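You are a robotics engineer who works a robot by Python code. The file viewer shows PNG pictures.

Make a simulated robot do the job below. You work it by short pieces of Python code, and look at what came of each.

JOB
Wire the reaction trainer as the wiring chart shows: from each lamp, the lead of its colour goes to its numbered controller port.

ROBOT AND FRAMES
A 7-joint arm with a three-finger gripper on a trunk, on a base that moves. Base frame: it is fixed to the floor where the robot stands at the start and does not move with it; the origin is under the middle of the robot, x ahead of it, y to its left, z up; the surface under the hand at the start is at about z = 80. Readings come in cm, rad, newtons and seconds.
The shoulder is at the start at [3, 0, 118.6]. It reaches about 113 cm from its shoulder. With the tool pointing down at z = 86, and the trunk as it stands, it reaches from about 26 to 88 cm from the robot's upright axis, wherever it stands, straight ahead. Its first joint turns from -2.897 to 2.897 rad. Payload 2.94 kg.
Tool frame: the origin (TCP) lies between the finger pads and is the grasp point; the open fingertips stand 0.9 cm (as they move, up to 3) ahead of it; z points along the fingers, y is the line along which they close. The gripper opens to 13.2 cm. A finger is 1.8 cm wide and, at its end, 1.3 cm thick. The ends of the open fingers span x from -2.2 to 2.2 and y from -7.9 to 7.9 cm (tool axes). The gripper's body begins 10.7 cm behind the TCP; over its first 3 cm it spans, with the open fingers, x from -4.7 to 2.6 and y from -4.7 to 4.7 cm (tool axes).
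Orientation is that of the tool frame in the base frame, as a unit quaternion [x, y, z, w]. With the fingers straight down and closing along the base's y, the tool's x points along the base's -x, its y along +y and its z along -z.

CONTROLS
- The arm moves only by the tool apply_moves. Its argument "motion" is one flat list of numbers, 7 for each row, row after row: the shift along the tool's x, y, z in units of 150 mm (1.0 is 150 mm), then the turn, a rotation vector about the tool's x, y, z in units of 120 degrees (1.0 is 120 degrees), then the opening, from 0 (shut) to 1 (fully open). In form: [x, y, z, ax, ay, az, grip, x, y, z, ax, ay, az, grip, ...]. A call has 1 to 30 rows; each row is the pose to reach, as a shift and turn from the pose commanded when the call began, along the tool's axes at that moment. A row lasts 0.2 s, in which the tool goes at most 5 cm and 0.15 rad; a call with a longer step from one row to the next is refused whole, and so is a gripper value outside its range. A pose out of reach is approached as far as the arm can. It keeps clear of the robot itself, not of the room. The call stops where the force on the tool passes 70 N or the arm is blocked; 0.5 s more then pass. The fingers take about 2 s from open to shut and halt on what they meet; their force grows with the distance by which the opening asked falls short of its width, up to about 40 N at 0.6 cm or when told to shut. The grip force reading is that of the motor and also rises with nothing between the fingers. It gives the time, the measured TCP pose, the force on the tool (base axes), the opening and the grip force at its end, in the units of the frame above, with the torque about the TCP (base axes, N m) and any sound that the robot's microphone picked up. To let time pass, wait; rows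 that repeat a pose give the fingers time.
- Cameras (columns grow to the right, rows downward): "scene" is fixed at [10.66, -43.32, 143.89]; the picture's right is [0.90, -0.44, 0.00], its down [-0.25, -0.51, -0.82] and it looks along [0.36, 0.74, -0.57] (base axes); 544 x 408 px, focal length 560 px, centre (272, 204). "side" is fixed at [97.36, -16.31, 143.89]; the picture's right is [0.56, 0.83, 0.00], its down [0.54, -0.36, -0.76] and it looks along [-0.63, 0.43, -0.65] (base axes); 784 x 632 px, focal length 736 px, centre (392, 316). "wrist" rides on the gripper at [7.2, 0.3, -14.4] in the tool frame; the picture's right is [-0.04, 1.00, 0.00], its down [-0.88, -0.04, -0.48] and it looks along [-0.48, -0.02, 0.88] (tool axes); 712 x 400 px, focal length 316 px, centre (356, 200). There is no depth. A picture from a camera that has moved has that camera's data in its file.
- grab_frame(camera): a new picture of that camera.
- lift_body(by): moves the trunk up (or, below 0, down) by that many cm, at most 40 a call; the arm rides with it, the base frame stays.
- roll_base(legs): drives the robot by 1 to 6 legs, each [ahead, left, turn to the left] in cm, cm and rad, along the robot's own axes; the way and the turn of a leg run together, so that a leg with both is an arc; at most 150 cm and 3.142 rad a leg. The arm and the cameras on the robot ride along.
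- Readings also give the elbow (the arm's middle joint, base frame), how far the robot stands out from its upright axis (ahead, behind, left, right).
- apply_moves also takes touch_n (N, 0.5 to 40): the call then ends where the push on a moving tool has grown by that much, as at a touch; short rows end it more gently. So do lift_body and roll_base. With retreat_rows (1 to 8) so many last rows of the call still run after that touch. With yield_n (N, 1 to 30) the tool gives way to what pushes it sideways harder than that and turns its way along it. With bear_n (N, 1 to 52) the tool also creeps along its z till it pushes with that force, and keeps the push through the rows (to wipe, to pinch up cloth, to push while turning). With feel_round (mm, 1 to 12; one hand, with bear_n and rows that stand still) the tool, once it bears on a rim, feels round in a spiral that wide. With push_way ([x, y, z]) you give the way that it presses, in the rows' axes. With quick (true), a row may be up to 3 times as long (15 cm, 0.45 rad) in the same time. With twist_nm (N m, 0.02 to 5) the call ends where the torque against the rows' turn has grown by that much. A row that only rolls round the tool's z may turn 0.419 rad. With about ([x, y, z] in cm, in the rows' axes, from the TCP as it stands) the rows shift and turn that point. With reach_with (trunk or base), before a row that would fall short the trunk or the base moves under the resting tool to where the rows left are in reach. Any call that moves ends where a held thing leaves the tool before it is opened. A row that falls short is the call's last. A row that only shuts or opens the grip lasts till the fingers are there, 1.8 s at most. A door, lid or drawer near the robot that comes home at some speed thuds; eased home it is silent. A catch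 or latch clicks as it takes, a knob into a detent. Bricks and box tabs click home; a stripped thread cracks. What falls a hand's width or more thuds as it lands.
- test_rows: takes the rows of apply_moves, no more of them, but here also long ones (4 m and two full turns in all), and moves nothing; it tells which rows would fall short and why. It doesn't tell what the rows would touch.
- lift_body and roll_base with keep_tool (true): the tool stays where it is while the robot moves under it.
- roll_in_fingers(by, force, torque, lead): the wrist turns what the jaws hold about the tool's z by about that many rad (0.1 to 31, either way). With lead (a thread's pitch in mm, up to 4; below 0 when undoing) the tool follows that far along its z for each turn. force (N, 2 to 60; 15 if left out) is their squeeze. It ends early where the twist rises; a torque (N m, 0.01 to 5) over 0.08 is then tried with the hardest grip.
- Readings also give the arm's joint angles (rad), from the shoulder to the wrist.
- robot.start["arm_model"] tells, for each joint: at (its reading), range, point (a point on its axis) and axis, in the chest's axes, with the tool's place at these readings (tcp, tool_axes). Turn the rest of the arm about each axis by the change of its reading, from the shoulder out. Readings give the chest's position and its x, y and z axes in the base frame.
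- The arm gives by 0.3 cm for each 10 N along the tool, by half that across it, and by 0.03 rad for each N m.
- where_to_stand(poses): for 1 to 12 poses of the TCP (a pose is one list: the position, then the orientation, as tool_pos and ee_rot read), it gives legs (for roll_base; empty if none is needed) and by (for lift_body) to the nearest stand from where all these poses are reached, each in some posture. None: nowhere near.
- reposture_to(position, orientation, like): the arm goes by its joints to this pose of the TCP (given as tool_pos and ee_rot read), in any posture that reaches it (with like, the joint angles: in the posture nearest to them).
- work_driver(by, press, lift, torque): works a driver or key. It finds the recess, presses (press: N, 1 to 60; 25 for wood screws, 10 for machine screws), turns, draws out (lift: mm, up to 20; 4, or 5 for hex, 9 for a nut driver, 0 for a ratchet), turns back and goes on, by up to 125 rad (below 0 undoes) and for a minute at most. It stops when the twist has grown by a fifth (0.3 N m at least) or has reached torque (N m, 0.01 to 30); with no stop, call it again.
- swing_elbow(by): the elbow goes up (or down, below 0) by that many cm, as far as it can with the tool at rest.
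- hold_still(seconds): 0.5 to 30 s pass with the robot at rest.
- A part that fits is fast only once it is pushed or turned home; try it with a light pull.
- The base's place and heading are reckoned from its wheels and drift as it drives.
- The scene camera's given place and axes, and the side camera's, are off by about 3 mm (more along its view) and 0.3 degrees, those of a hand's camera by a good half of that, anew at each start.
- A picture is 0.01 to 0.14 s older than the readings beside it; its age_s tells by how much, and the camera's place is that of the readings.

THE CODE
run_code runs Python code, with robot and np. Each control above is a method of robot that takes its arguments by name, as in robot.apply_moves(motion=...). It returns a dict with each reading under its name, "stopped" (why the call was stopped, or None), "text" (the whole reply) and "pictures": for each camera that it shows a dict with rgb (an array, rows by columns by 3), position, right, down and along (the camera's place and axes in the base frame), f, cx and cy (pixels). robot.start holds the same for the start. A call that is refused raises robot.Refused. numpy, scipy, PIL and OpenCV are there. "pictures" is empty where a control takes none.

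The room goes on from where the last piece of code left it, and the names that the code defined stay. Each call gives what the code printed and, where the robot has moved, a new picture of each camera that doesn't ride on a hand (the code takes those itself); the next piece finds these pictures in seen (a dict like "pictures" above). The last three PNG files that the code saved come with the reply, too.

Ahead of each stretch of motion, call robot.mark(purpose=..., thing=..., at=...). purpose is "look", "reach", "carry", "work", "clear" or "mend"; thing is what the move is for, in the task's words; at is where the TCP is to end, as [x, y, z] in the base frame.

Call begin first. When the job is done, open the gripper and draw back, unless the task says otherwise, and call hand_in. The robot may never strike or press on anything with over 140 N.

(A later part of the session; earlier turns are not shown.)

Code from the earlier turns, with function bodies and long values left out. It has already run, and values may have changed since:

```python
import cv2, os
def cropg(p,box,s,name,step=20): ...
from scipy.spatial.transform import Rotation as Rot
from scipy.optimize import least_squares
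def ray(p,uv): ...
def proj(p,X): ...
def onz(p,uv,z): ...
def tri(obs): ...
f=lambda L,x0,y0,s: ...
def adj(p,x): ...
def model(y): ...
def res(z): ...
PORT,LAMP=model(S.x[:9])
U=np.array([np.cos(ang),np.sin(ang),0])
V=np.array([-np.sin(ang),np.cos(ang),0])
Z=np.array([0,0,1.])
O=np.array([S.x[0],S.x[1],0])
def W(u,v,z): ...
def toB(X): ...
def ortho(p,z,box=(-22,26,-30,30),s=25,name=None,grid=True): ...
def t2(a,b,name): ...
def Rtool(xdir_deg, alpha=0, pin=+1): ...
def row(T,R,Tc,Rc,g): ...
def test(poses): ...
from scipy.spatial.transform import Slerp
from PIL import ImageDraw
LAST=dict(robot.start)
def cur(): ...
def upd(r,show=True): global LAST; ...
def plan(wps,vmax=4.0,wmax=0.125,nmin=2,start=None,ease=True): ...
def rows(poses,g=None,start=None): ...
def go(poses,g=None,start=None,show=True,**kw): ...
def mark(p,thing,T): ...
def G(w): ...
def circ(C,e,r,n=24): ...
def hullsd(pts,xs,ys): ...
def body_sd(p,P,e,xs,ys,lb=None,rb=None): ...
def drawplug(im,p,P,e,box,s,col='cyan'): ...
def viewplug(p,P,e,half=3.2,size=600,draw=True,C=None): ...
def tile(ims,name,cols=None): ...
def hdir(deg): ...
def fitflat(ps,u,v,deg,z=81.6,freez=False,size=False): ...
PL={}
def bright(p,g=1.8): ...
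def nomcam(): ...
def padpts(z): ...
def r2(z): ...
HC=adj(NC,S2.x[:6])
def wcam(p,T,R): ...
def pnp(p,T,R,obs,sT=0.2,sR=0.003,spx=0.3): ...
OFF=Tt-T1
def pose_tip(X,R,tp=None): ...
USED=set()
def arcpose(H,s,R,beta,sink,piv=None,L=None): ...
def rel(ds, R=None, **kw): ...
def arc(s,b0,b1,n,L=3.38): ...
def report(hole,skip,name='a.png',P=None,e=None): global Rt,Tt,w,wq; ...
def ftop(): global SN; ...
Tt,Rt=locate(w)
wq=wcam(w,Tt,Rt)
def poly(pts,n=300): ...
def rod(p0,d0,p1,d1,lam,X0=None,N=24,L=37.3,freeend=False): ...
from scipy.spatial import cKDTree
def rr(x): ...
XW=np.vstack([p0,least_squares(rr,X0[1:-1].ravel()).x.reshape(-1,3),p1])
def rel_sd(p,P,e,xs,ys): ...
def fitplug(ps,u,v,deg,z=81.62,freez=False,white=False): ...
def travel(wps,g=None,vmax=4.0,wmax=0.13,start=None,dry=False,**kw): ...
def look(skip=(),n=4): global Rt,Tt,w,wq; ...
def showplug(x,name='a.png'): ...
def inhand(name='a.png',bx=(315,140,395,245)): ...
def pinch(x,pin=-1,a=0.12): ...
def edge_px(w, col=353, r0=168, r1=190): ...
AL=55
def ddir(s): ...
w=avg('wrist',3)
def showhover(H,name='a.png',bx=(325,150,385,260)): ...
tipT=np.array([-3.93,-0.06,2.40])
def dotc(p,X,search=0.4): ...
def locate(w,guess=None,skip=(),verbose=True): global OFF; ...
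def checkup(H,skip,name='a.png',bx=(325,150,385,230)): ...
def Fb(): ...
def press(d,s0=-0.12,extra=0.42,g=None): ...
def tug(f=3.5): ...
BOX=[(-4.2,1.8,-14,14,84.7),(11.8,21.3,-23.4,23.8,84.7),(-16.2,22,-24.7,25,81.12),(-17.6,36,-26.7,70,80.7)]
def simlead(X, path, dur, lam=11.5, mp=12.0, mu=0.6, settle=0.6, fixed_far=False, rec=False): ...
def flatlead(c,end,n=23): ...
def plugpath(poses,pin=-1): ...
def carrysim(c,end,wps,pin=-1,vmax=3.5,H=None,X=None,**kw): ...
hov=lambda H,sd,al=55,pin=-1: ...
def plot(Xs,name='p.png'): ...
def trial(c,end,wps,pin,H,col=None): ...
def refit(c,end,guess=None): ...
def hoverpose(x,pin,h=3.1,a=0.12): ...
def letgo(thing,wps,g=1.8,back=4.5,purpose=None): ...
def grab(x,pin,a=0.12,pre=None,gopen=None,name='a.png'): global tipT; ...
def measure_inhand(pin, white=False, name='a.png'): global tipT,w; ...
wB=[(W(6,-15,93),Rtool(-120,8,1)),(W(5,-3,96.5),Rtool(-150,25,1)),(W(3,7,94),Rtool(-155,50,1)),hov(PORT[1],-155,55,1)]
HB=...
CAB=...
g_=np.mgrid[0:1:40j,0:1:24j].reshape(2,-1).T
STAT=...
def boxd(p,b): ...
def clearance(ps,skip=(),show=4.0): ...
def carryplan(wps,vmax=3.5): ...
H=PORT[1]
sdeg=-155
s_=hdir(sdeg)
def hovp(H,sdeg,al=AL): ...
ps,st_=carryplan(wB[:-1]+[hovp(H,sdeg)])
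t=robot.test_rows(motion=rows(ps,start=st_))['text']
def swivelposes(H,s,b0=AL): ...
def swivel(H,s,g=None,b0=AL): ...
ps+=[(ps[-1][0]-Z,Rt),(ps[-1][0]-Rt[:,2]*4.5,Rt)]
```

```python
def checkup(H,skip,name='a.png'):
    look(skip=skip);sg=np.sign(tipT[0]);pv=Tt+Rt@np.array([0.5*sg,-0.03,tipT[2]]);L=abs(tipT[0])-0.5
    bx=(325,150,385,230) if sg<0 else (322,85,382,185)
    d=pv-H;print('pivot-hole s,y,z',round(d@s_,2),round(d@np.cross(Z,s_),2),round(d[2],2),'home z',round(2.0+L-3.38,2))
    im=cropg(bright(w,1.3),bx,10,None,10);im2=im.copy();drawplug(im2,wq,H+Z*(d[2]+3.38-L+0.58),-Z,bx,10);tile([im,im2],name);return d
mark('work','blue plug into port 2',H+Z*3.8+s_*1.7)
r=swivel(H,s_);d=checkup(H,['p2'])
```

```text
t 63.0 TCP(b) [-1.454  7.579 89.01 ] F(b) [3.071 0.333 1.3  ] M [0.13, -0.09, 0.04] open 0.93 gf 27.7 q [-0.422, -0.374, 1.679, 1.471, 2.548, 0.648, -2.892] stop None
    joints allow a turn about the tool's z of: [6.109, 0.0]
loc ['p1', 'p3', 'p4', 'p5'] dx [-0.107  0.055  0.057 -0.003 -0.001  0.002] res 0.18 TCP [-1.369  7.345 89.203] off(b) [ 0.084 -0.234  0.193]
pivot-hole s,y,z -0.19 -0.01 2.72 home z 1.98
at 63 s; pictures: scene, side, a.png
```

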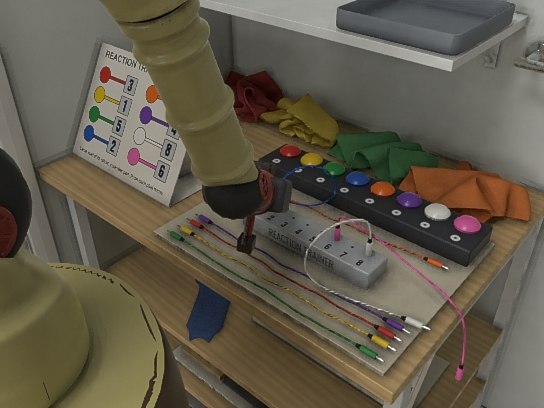

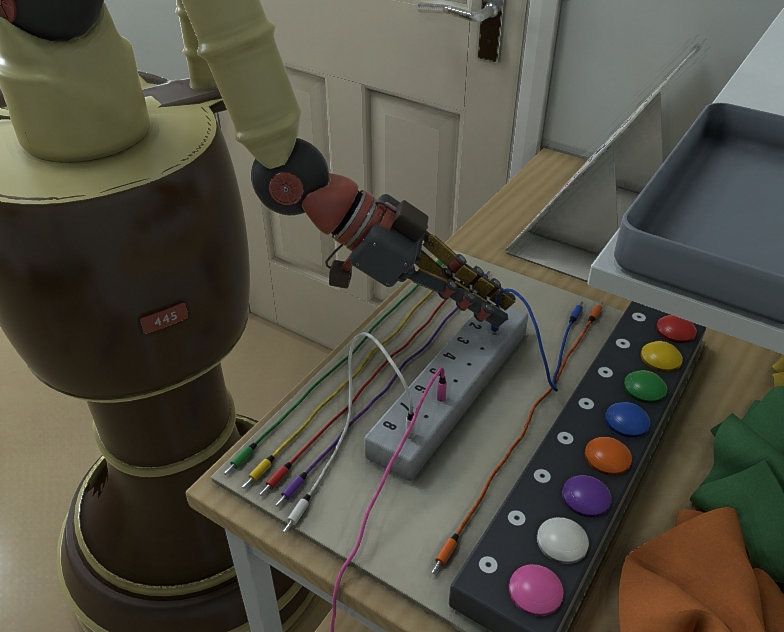

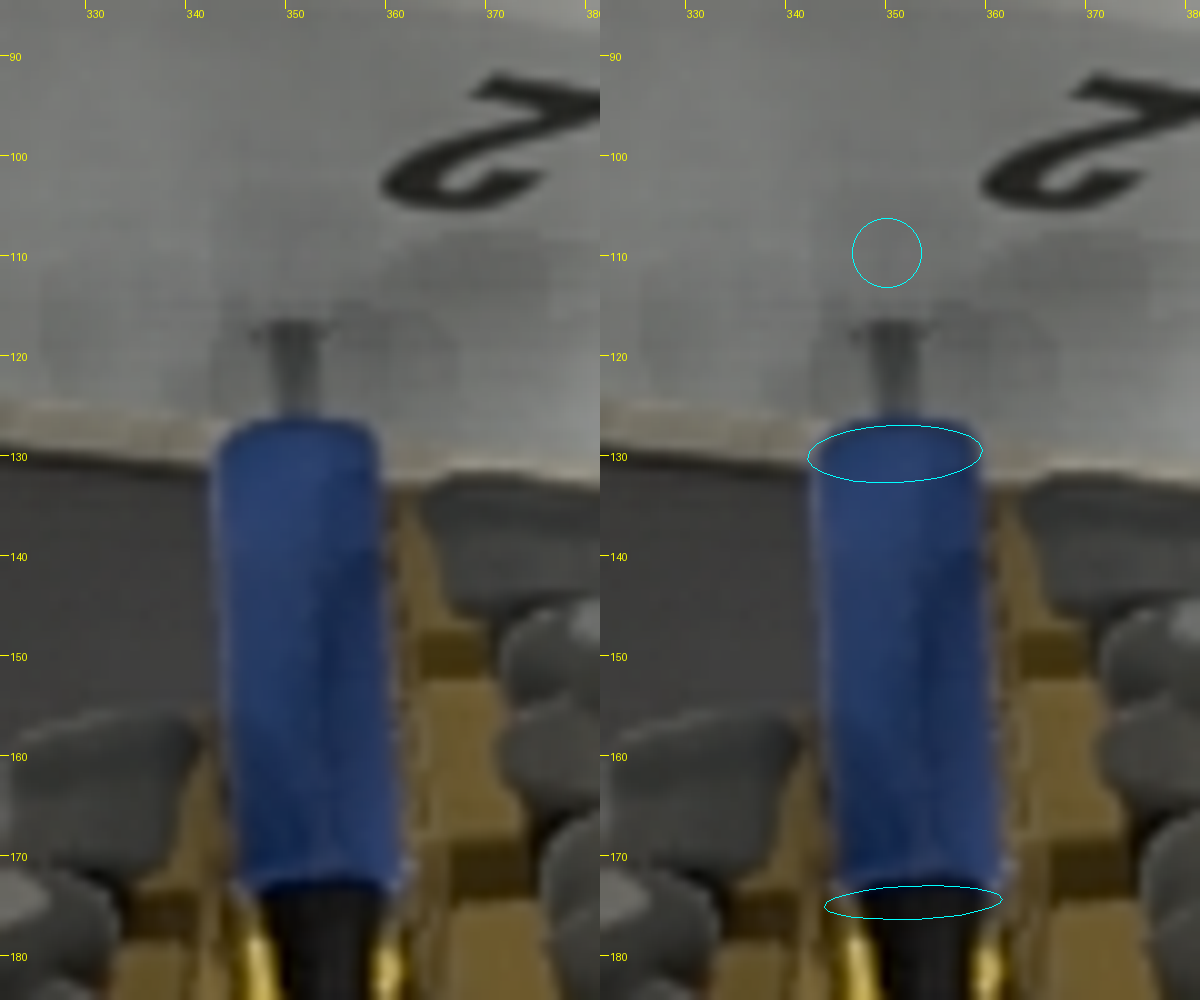

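```python
ok=press(d);d=checkup(H,['p2'])
if ok: tug()
ftop();cropg(bright(SN['side'],1.3),(440,260,640,420),6,'c.png',10)
```

```text
lat 0.034519346012363596 0.017885633163897092 dz 1.0529685314508508
t 65.2 TCP(b) [-1.347  7.73  88.21 ] F(b) [-4.116  3.364 11.9  ] M [0.17, 0.11, 0.1] open 0.93 gf 27.3 q [-0.419, -0.326, 1.674, 1.452, 2.553, 0.668, -2.904] stop None
    mean force: [-3.57, 1.6, 11.07]
    joints allow a turn about the tool's z of: [6.109, 0.0]
    heard: snap
loc ['p1', 'p3', 'p4', 'p5'] dx [ 0.009 -0.186  0.094 -0.002 -0.001  0.001] res 0.18 TCP [-1.327  7.32  88.497] off(b) [ 0.021 -0.41   0.287]
pivot-hole s,y,z -0.21 0.03 2.01 home z 1.98
t 66.2 TCP(b) [-1.325  7.731 88.21 ] F(b) [-1.211  2.79   2.3  ] M [0.17, 0.02, 0.0] open 0.93 gf 27.0 q [-0.419, -0.332, 1.672, 1.459, 2.553, 0.663, -2.902] stop None
    mean force: [-1.38, 2.62, 2.62]
    joints allow a turn about the tool's z of: [6.109, 0.0]
pull 2.62
at 66 s; pictures: scene, side, a.png, c.png
```

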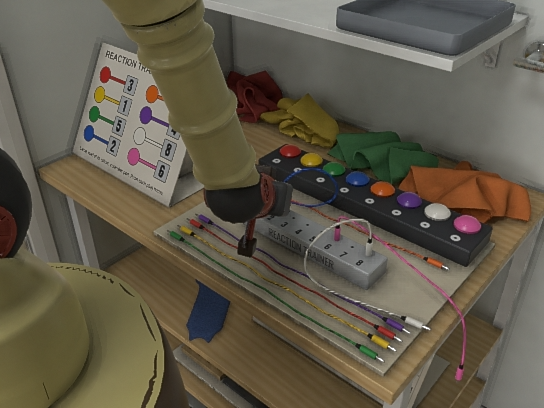

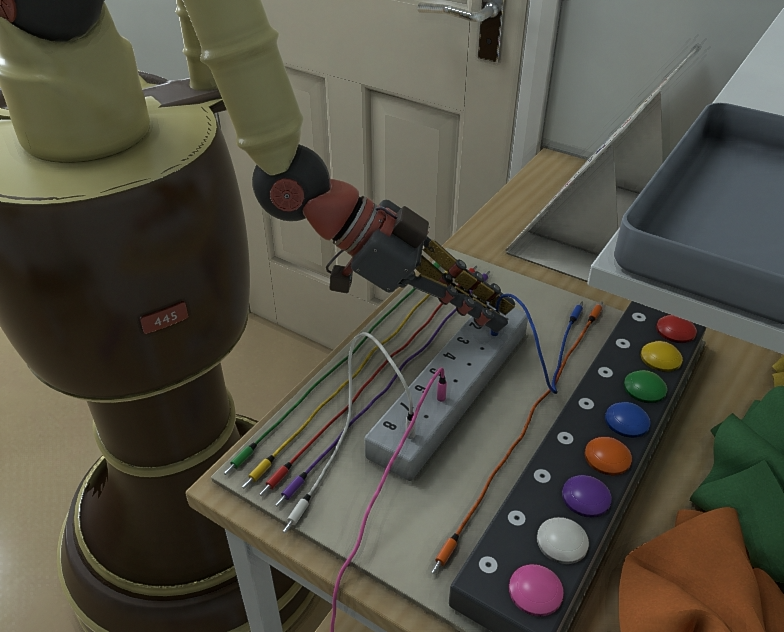

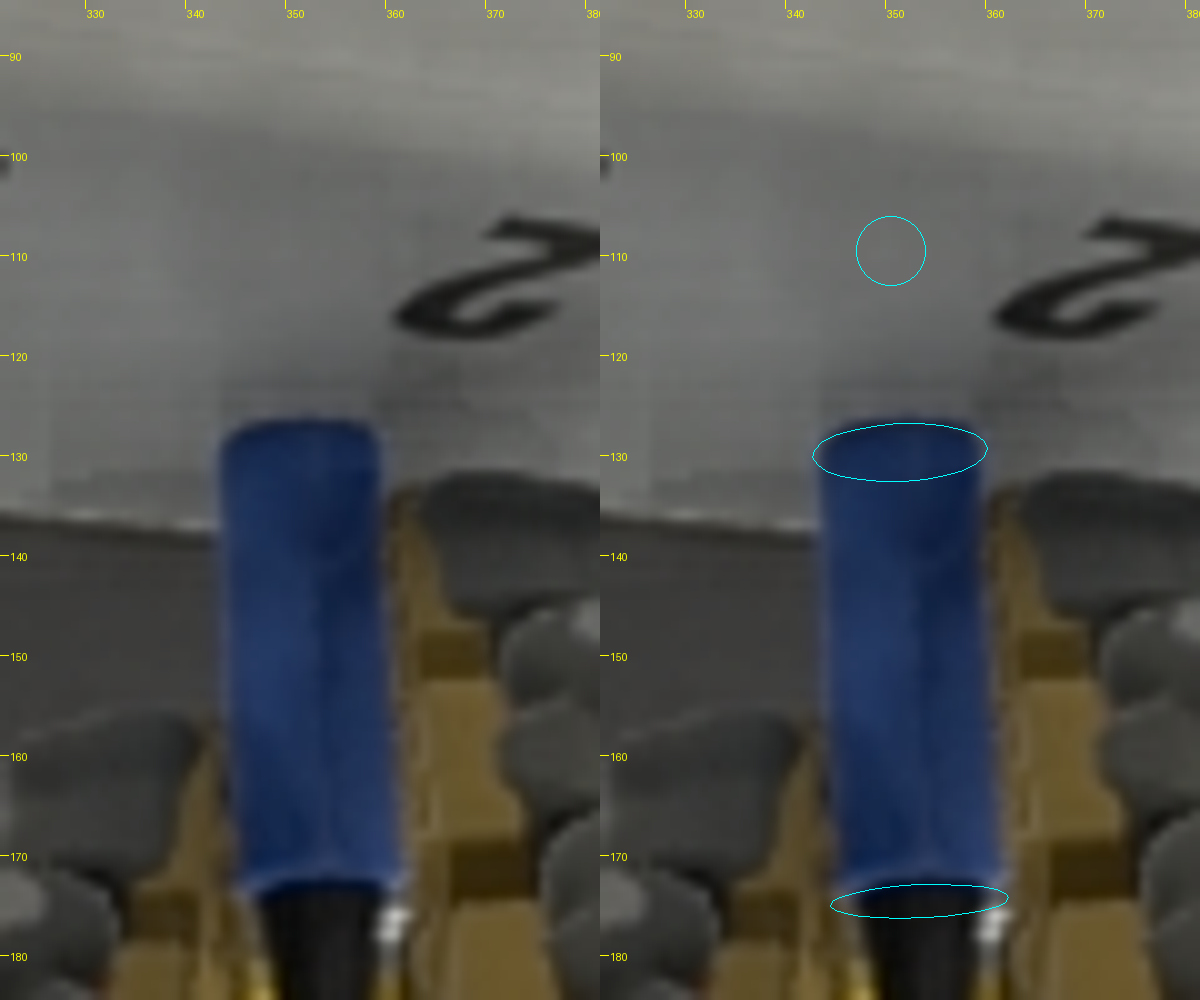

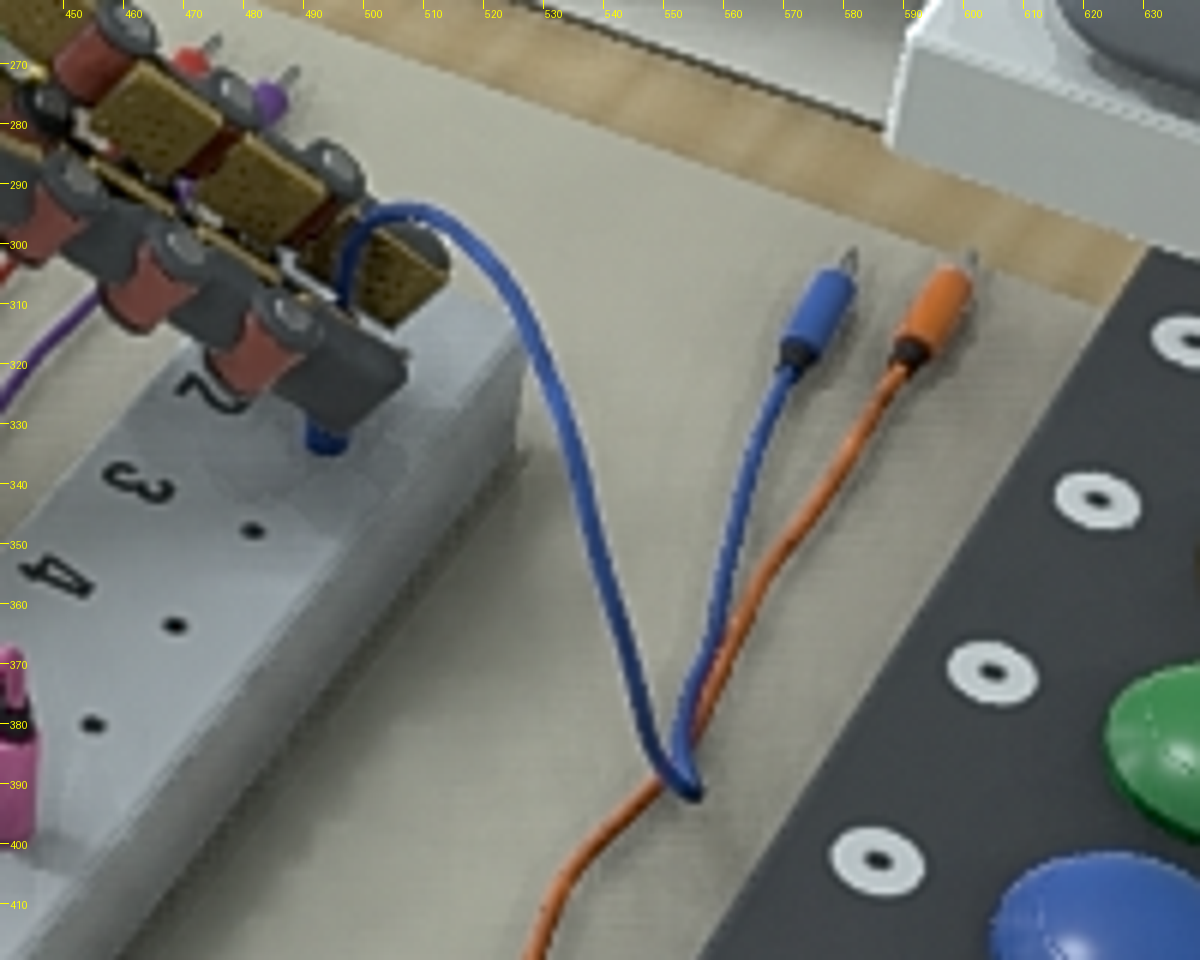

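```python
def tug(f=3.5):
    for k in range(2):
        F=Fb()[2];up=(0.033 if k==0 else 0.04)*(F+f)
        r=rel([Z*up*a for a in ((0.5,0.85,1,1,1) if F>5 else (0.7,1,1,1))]);F=Fb()[2];print('pull',F)
        if F<-1.5: break
    return F
tug(4.0)
```

```text
t 67.1 TCP(b) [-1.338  7.726 88.21 ] F(b) [ 3.113  4.548 -2.4  ] M [0.18, 0.03, 0.06] open 0.93 gf 27.9 q [-0.419, -0.337, 1.672, 1.463, 2.553, 0.665, -2.902] stop None
    mean force: [1.29, 4.72, -2.68]
    joints allow a turn about the tool's z of: [6.109, 0.0]
pull -2.68
at 67 s; pictures: scene, side
```

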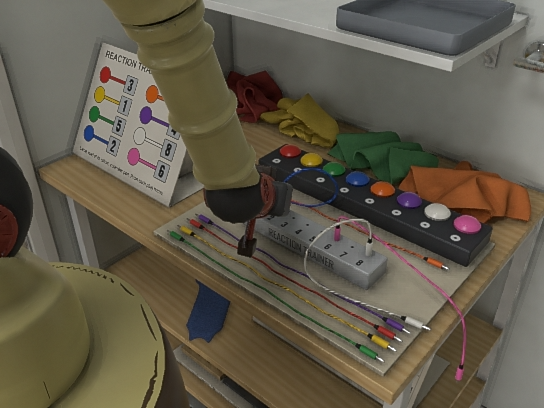

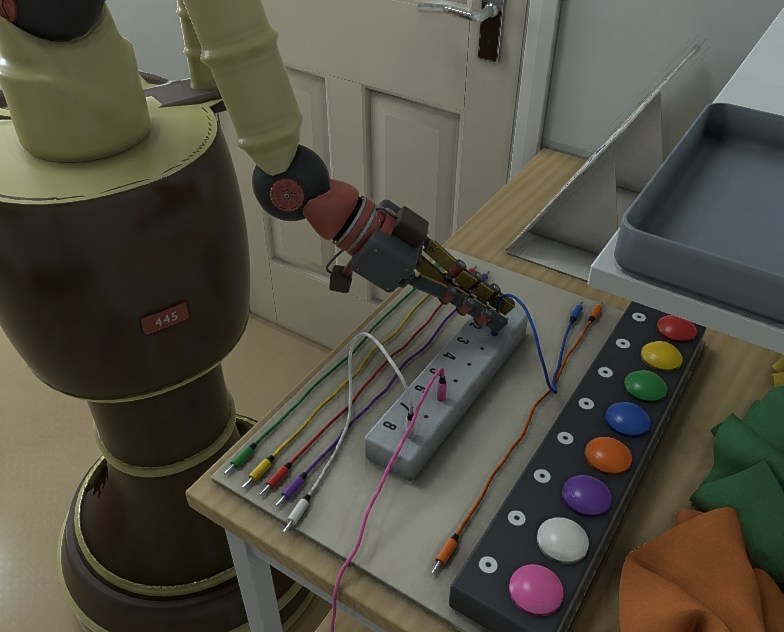

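```python
USED.add('p2')
CAB['blue']=poly([(0,8,85),(0,8,88),(1,7.5,91.5),(5,5.5,93),(9,4,90),(10.5,5,85),(9,10,82),(6.8,15,81.4),(6,19,81.6)],30)
def leave(thing,nxt,wps,g=1.8,back=4.5,goal=None,dry=False,skip=()):
    rest,R=cur();rest=rest+OFF;T=rest-Z*0.03*Fb()[2]
    ps=[(rest,R)]*3+plan([(rest-R[:,2]*back,R)]+wps,4.0,0.13,start=(rest,R));clearance(ps[6:],skip)
    t=robot.test_rows(motion=rows(ps[:30],G(g),(T,R)))['text'];print(len(ps),t)
    if dry or not t.startswith('every'): return
    k=7;mark('clear',thing,ps[k-1][0]);go(ps[:k],G(g),start=(T,R),show=False)
    mark('reach',nxt,goal if goal is not None else ps[-1][0]-Z*3.1);return go(ps[k:],start=ps[k-1])
xo=PL['orange','R'];hp=hoverpose(xo,1)
wps=[(W(-4,2,99),Rtool(-140,35,1)),(W(5,-11,99),Rtool(-100,8,1)),(hp[0]+Z*4,hp[1]),hp]
r=leave('blue plug in port 2','orange lead, right plug',wps,g=1.65)
if r:
    look();x=fitplug([wq],*xo[:3]);print(x);showplug(x);ftop()
```

```text
{'pink': (3.6, 'fing', 6.5), 'shelf': (2.3, 'body', 10.0), 'panel': (0.5, 'fing', 13.0)}
20 every row is in reach
t 73.0 TCP(b) [  8.87 -17.55  87.05] F(b) [ 0.18   0.684 -0.5  ] M [0.01, 0.02, 0.02] open 1.69 gf 0.1 q [-0.171, 0.689, 0.353, 1.433, -0.003, 0.66, -1.833] stop None
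    joints allow a turn about the tool's z of: [4.712, -1.047]
loc ['l5', 'l7', 'l8'] dx [-0.192  0.327 -0.025 -0.002 -0.001  0.003] res 0.12 TCP [  8.841 -17.584  87.312] off(b) [-0.029 -0.034  0.262]
[  8.88  -17.756 -88.296  81.62 ]
at 73 s; pictures: scene, side, a.png
```

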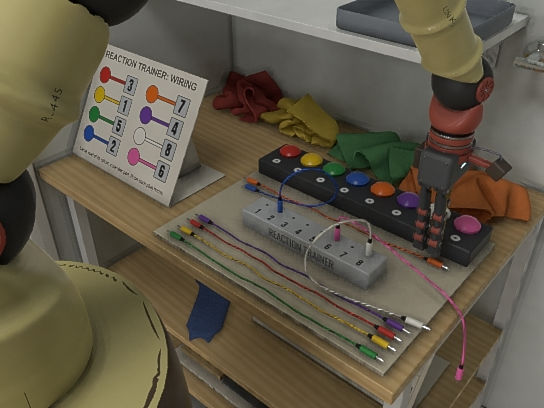

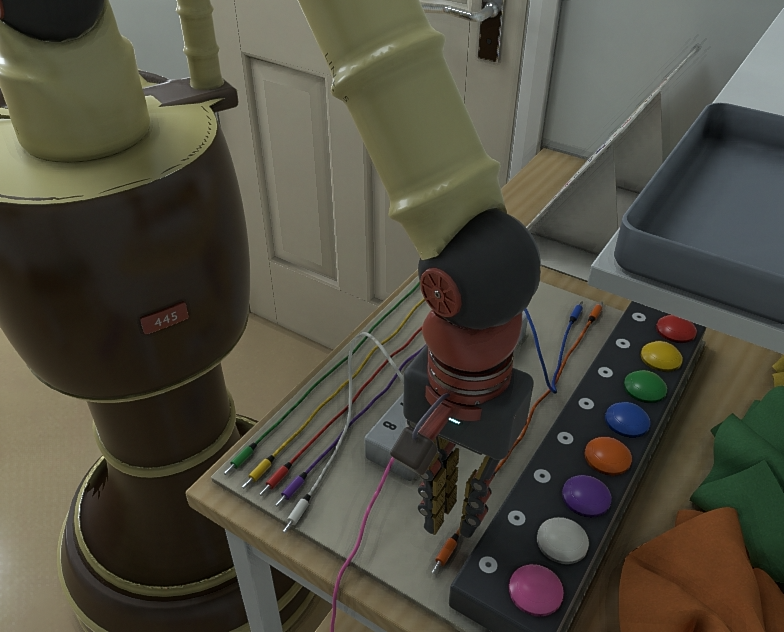

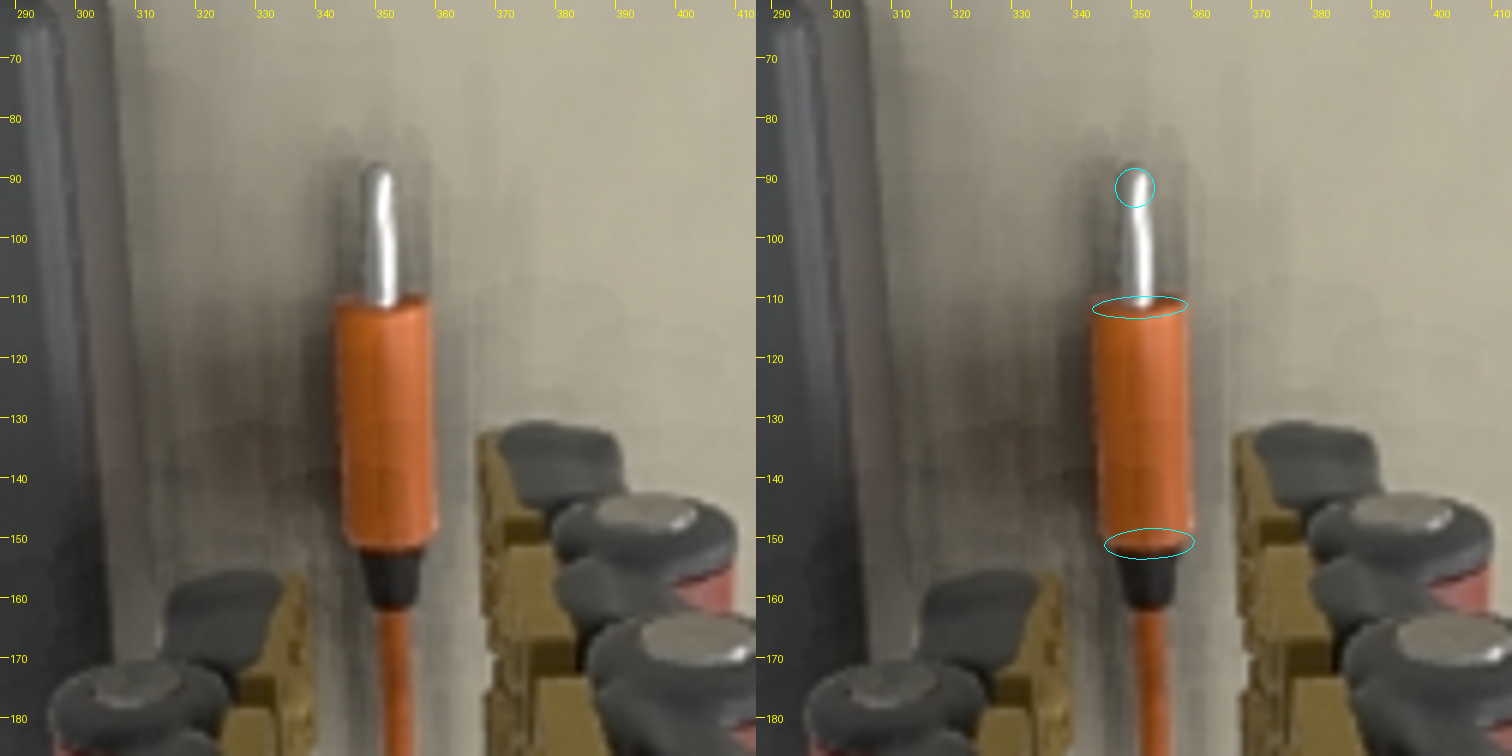

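```python
from scipy.ndimage import distance_transform_edt, map_coordinates
def cmask(p,c):
    hsv=cv2.cvtColor((p['f32']/255).astype(np.float32),cv2.COLOR_RGB2HSV);h,s,v=hsv[...,0],hsv[...,1],hsv[...,2]
    rng={'pink':(305,345,.35),'blue':(205,235,.45),'orange':(14,30,.6),'purple':(255,295,.35),'green':(110,160,.4),'yellow':(42,56,.62)}
    if c=='red': m=((h<10)|(h>352))&(s>.55)
    elif c=='white':
        g=p['f32'].mean(2);m=(g-cv2.medianBlur(g.astype(np.uint8),9)>9)&(s<.2)
    else: a,b,t=rng[c];m=(h>a)&(h<b)&(s>t)
    m&=v>.1;m=m.astype(np.uint8)
    return m&~cv2.dilate(cv2.erode(m,np.ones((9,9),np.uint8)),np.ones((13,13),np.uint8))
def fitcable(c,Pb,ps,fix1=False):
    X0=poly(O+Pb[:,:1]*U+Pb[:,1:2]*V+Pb[:,2:]*Z,25);dts=[cv2.GaussianBlur(distance_transform_edt(1-cmask(p,c)).astype(np.float32),(0,0),0.8) for p in ps]
    def full(x): return np.vstack([X0[0],x.reshape(-1,3)]+([X0[-1]] if fix1 else []))
    def r(x,sc):
        X=full(x);l=np.linalg.norm(np.diff(X,axis=0),axis=1);Xm=np.vstack([X,(X[1:]+X[:-1])/2]);o=[]
        for p,dt in zip(ps,dts):
            uv=proj(p,Xm);ok=(uv[:,0]>0)&(uv[:,0]<dt.shape[1]-1)&(uv[:,1]>0)&(uv[:,1]<dt.shape[0]-1);d=map_coordinates(dt,[uv[:,1],uv[:,0]],order=1,mode='nearest')*ok
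            o.append(np.sqrt(np.log1p((d/sc)**2)+1e-9)*sc*0.25)
        return np.r_[np.concatenate(o),(l-37.3/24)*4,np.diff(X,2,axis=0).ravel()*1.5,(X-X0).ravel()*0.05,(X[1]-X[0])[:2]*3]
    x=(X0[1:-1] if fix1 else X0[1:]).ravel()
    for sc in(15,5,2): x=least_squares(r,x,args=(sc,),max_nfev=40).x
    return toB(full(x))
def showcab(name='c.png'):
    ims=[]
    for p,bx,s in((SN['side'],(180,180,760,632),2),(SN['scene'],(130,70,544,408),3)):
        im=cropg(bright(p,1.25),bx,s,None,20);d=ImageDraw.Draw(im)
        for n,Pb in CAB.items():
            for a in (proj(p,O+Pb[:,:1]*U+Pb[:,1:2]*V+Pb[:,2:]*Z)+.5-np.array(bx[:2]))*s: d.ellipse([a[0]-1.5,a[1]-1.5,a[0]+1.5,a[1]+1.5],fill='cyan')
        ims.append(im)
    tile(ims,name)
cams2=[SN['side'],SN['scene']]
CAB['blue']=fitcable('blue',CAB['blue'][2:],cams2);CAB['pink']=fitcable('pink',poly([(0,-4.8,88.05),(0.1,-6,91),(0.5,-10,92),(1,-16,89),(1.5,-22,85),(2,-27,81),(2,-30,74),(2,-31,70)],30),cams2)
for c in('blue','pink'): print(c,CAB[c][::2].round(1).T)
showcab()
r=grab(x,1);measure_inhand(1);PL['orange','R']=x
```

```text
blue [[-0.   1.1  3.5  5.6  7.5  8.8  9.4  9.2  8.4  7.6  6.9  6.2  5.6]
 [ 8.   7.7  6.3  4.1  2.3  1.8  2.7  4.8  7.6 10.6 13.7 16.8 19.8]
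 [87.6 90.4 91.9 92.2 90.8 88.1 85.3 83.  81.8 81.3 81.2 81.6 82.1]]
pink [[ -0.    0.6   1.4   1.4   1.1   1.2   1.7   2.    2.1   2.3   2.2   1.8   1.4]
 [ -4.8  -6.8 -10.1 -13.3 -16.5 -19.4 -22.2 -24.9 -27.2 -28.4 -29.1 -29.6 -30. ]
 [ 88.   86.6  86.9  86.9  86.2  85.1  83.7  82.2  80.1  77.3  74.2  71.2  68.1]]
t 75.4 TCP(b) [  8.814 -17.45   83.73 ] F(b) [ 1.227 -0.952  1.7  ] M [-0.03, -0.04, 0.01] open 0.98 gf 27.0 q [-0.173, 0.74, 0.37, 1.407, -0.003, 0.618, -1.822] stop None
    joints allow a turn about the tool's z of: [4.712, -1.047]
edge 172.2931818664074
a 0.24425524299436407 tipT [ 4.044 -0.06   2.4  ]
at 75 s; pictures: scene, side, a.png
```

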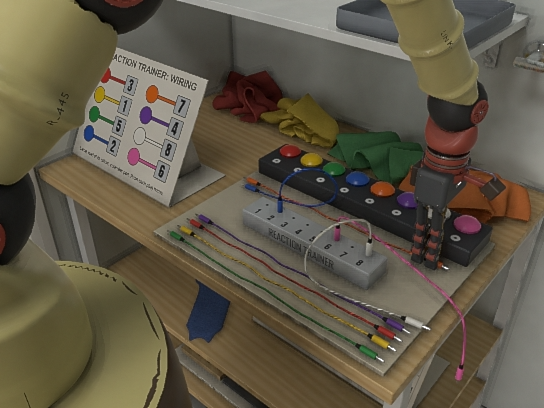

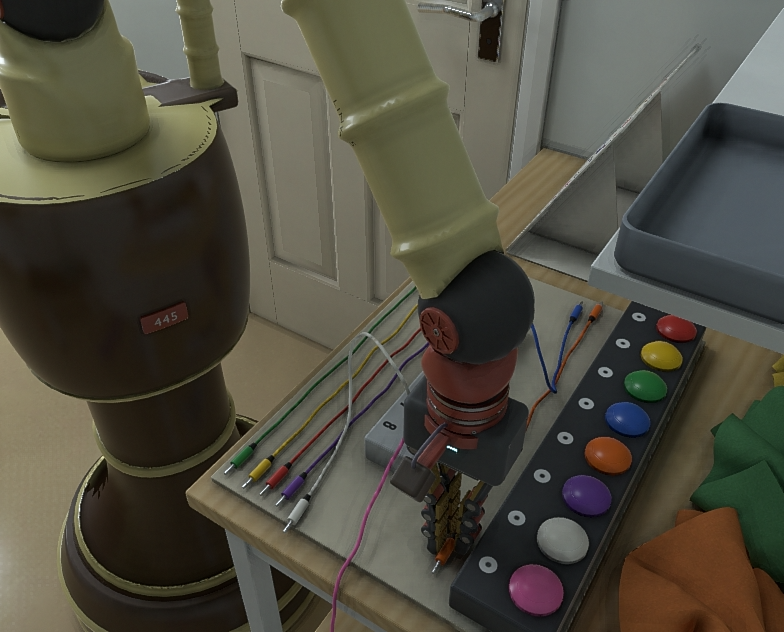

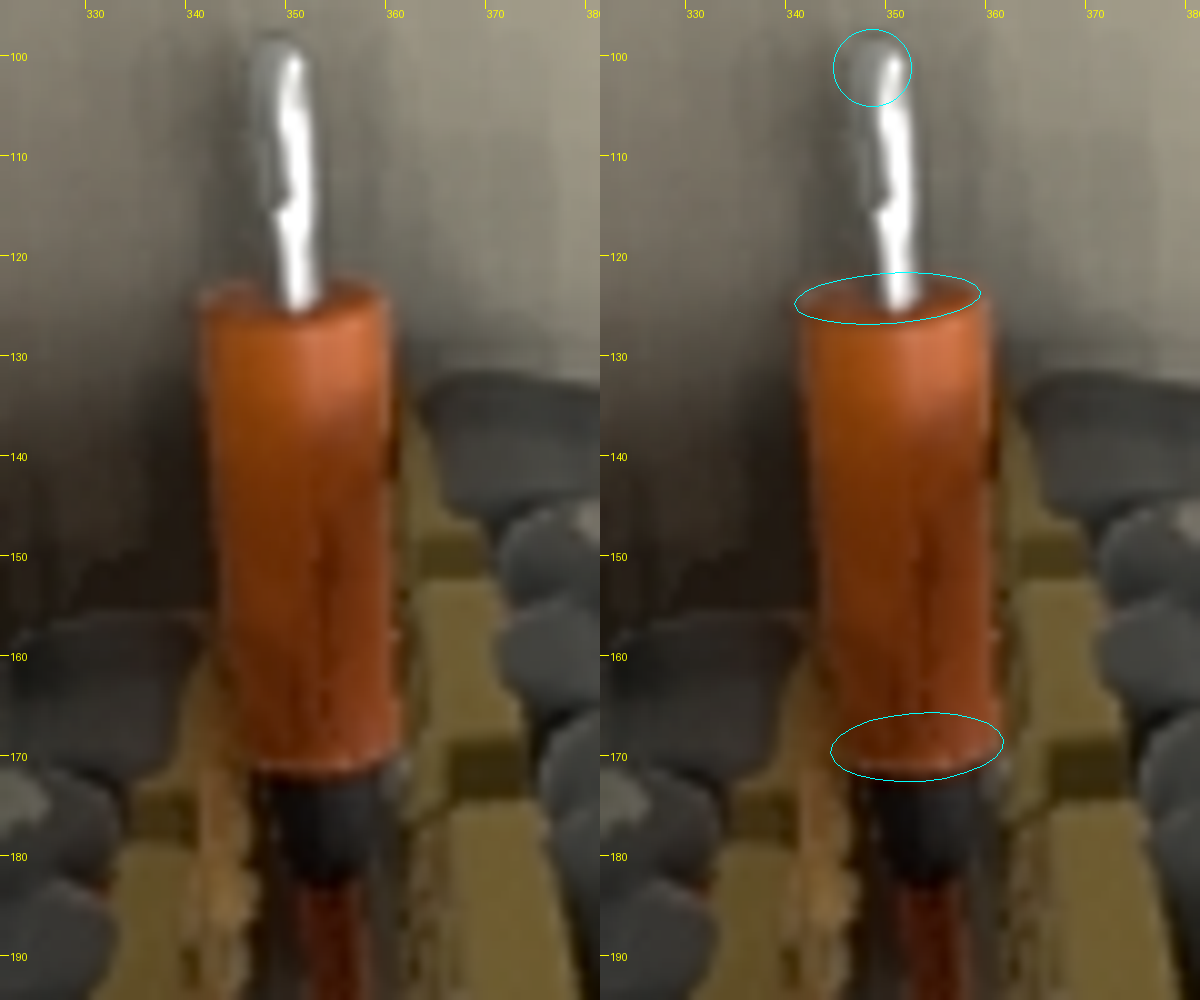

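```python
tipT=np.array([4.0,-0.04,2.4])
cs=poly([(442,375),(442,369),(430,384),(418,405),(400,435),(385,462),(372,495),(358,540),(345,570)],600)
pts=[]
for uv in f([(50,132),(130,165),(200,222),(300,305),(400,385),(500,460),(600,545)],330,190,5):
    d_=ray(SN['scene'],uv);Xs=SN['scene']['position']+np.linspace(80,110,600)[:,None]*d_;dd_,_=cKDTree(cs).query(proj(SN['side'],Xs));pts.append(toB(Xs[dd_.argmin()]))
print(np.array(pts).round(1).T)
CAB['pink']=poly([(0,-4.8,85),(0,-4.8,88.05)]+pts+[(2.1,-28.4,77),(1.5,-30,68)],40)
H=PORT[6];sdeg=-210;s_=hdir(sdeg);hv=hovp(H,sdeg)
wO=[(W(6.5,-15,95),Rtool(-115,8,1)),(W(3,-8,98.5),Rtool(-170,25,1)),(W(-2.5,-6,97),Rtool(-210,45,1)),(hv[0]+s_*2.6+Z*1.2,hv[1]),hv]
ps,st_=carryplan(wO);clearance(ps);print(len(ps),robot.test_rows(motion=rows(ps+[(ps[-1][0]+s_*2-Z*2,ps[-1][1])],start=st_))['text'])
clearance([hv,(hv[0]+s_*0.4-Z,hv[1]),(hv[0]+s_*2.1-Z*1.0,hv[1]),(hv[0]+s_*2.1-Z*1.8,hv[1])])
out=[];trial('orange','R',wO,1,H);plot(out+[(CAB[c],c) for c in CAB])
```

```text
[[  0.1   0.3   0.3   0.4   0.7   1.5   2.1]
 [ -5.   -8.  -10.8 -14.7 -18.3 -21.7 -25.1]
 [ 89.6  89.6  88.6  87.2  85.7  84.   82. ]]
{'white': (-0.6, 'prox', 21.5), 'pink': (-1.8, 'fing', 21.0), 'shelf': (2.8, 'wrist', 1.0), 'panel': (0.7, 'fing', 0.5)}
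23 every row is in reach
{'white': (-0.6, 'prox', 0.0), 'pink': (-2.0, 'fing', 1.0), 'panel': (0.3, 'fing', 3.0)}
orange 0 free rear [ 9.1 18.5 81.8] dir 109 top 93.5
orange 1 free rear [ 8.4 20.1 81.7] dir 102 top 93.3
at 75 s; pictures: scene, side, p.png
```

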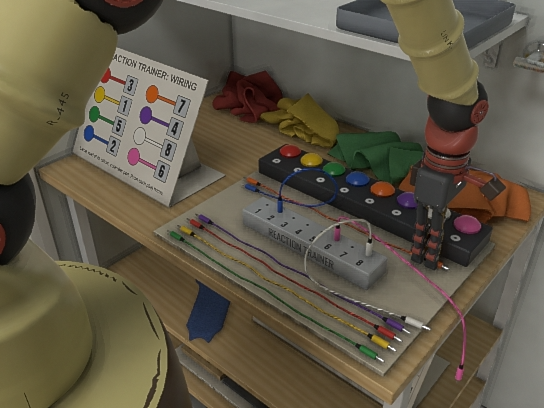

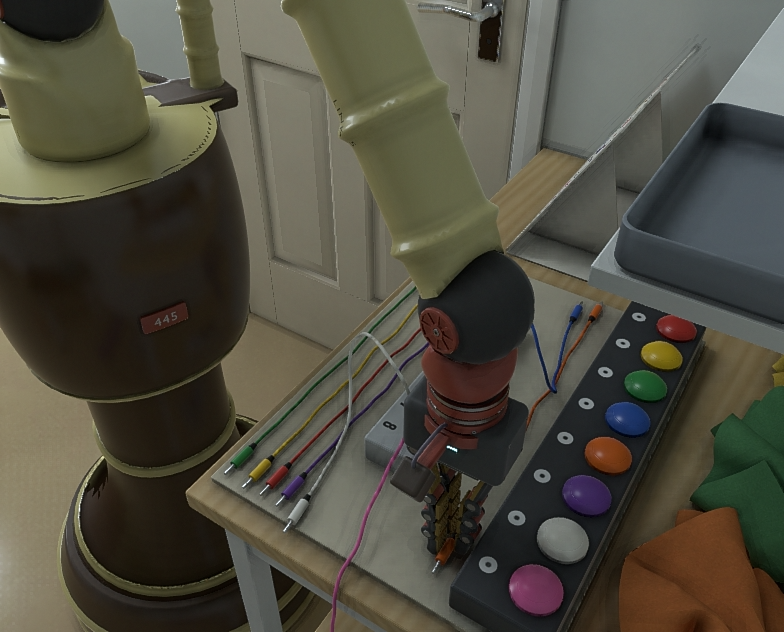

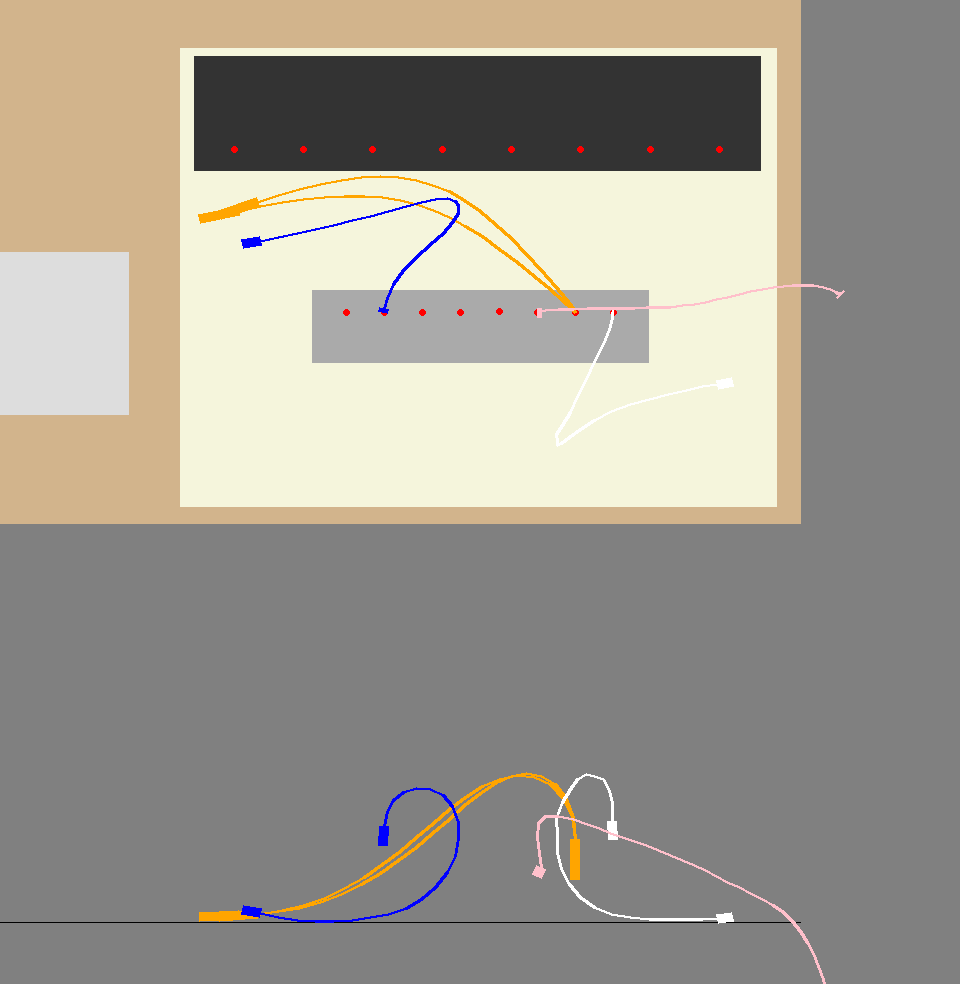

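```python
HB={'fing':(-2.2,2.2,0,1.8,0.5,2.9),'fing2':(-2.2,2.2,0,2.25,-5.2,0.5),'thumb':(-.9,.9,-1.8,0,0.5,2.9),'thumb2':(-.95,.95,-2.25,0,-5.2,0.5),
 'pf1':(-2.2,2.2,0,3.2,-8,-5.2),'pf2':(-2.2,2.2,0,4.2,-10.7,-8),'pt1':(-.95,.95,-3.2,0,-8,-5.2),'pt2':(-.95,.95,-4.2,0,-10.7,-8),
 'body':(-4.7,2.6,-4.7,4.7,-17,-10.7),'cam':(2.6,9,-1.2,1.8,-18,-13),'wrist':(-3.8,3.8,-3.8,3.8,-24,-17)}
print(onz(HC,(402,150),0.0))
def plugpts(X): return toB(np.vstack([circ(X+Z*h,Z,r,12) for h,r in((1,.5),(1.8,.5),(2.6,.5),(3.0,.35),(3.35,.28))]))
STAT['p6']=plugpts(PORT[5]);STAT['p8']=plugpts(PORT[7]);STAT['p2']=plugpts(PORT[1])
def insertposes(H,sdeg,al=AL):
    s=hdir(sdeg);sg=np.sign(tipT[0]);R=Rtool(sdeg,al,sg);piv=np.array([0.5*sg,0,2.4]);L=abs(tipT[0])-0.5
    return [hovp(H,sdeg,al)]+[(H+r_*(-s*np.cos(np.radians(b))+Z*np.sin(np.radians(b)))-R@piv,R) for b,r_ in((al,L),(65,L-.15),(75,L-.3),(88,L-.65),(87,L-1.38))]
for sd in(-200,-205,-210): print(sd,end=' ');clearance(insertposes(H,sd),skip=['pink','panel'],show=2.5)
```

```text
[ 2.147  2.423 -0.   ]
-200 {'white': (-0.6, 'pt1', 4.0), 'p6': (0.3, 'fing2', 2.0), 'p8': (0.7, 'thumb', 5.0)}
-205 {'white': (-0.1, 'pt1', 1.0), 'p6': (0.2, 'fing2', 2.5), 'p8': (0.6, 'thumb', 2.5)}
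-210 {'white': (0.4, 'pt1', 2.5), 'p6': (0.1, 'fing2', 5.0), 'p8': (0.5, 'thumb', 2.5)}
at 75 s; pictures: none, as the robot has not moved
```

```python
for k in('fing2',): HB[k]=(-2.2,2.2,0,2.42,-5.2,0.5)
HB['thumb2']=(-.95,.95,-2.42,0,-5.2,0.5)
sdeg=-204;s_=hdir(sdeg);hv=hovp(H,sdeg)
wO=[(W(6.5,-15,95),Rtool(-115,8,1)),(W(3,-7.5,98.5),Rtool(-170,22,1)),(W(-2.5,-5.5,97),Rtool(-208,42,1)),(hv[0]+s_*2.8+V*0.5+Z*1.2,Rtool(-206,55,1)),hv]
ps,st_=carryplan(wO);clearance(ps);t=robot.test_rows(motion=rows(ps+[(ps[-1][0]+s_*2-Z*2,ps[-1][1]),(ps[-1][0]+s_*6+Z*1,ps[-1][1])],start=st_))['text'];print(len(ps),t)
if t.startswith('every'):
    mark('carry','orange lead, plug for port 7',ps[-1][0])
    r=go(ps,start=st_)
    look();print('tip-hole',toB(Tt+Rt@tipT)-toB(H))
    showhover(H,bx=(322,70,382,190));cropg(bright(w,1.3),(0,0,712,400),2,'b.png',20)
```

```text
{'white': (-0.0, 'pt1', 22.0), 'pink': (-1.1, 'fing2', 22.0), 'shelf': (2.9, 'wrist', 1.5), 'panel': (0.6, 'thumb2', 0.0), 'p6': (0.4, 'fing2', 21.0), 'p8': (1.0, 'thumb', 21.0)}
23 every row is in reach
t 81.4 TCP(b) [ 0.655 -7.952 90.07 ] F(b) [-0.291  0.34   0.3  ] M [0.01, 0.04, 0.0] open 0.98 gf 26.1 q [-0.501, 0.099, 1.068, 1.813, 0.586, -0.822, -0.106] stop None
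    joints allow a turn about the tool's z of: [3.316, -2.967]
loc ['p5', 'p7'] dx [ 0.087 -0.139 -0.009 -0.001 -0.     0.   ] res 0.04 TCP [ 0.652 -8.148 90.323] off(b) [-0.003 -0.196  0.253]
tip-hole [ 0.31  -0.085  0.964]
at 81 s; pictures: scene, side, a.png, b.png
```

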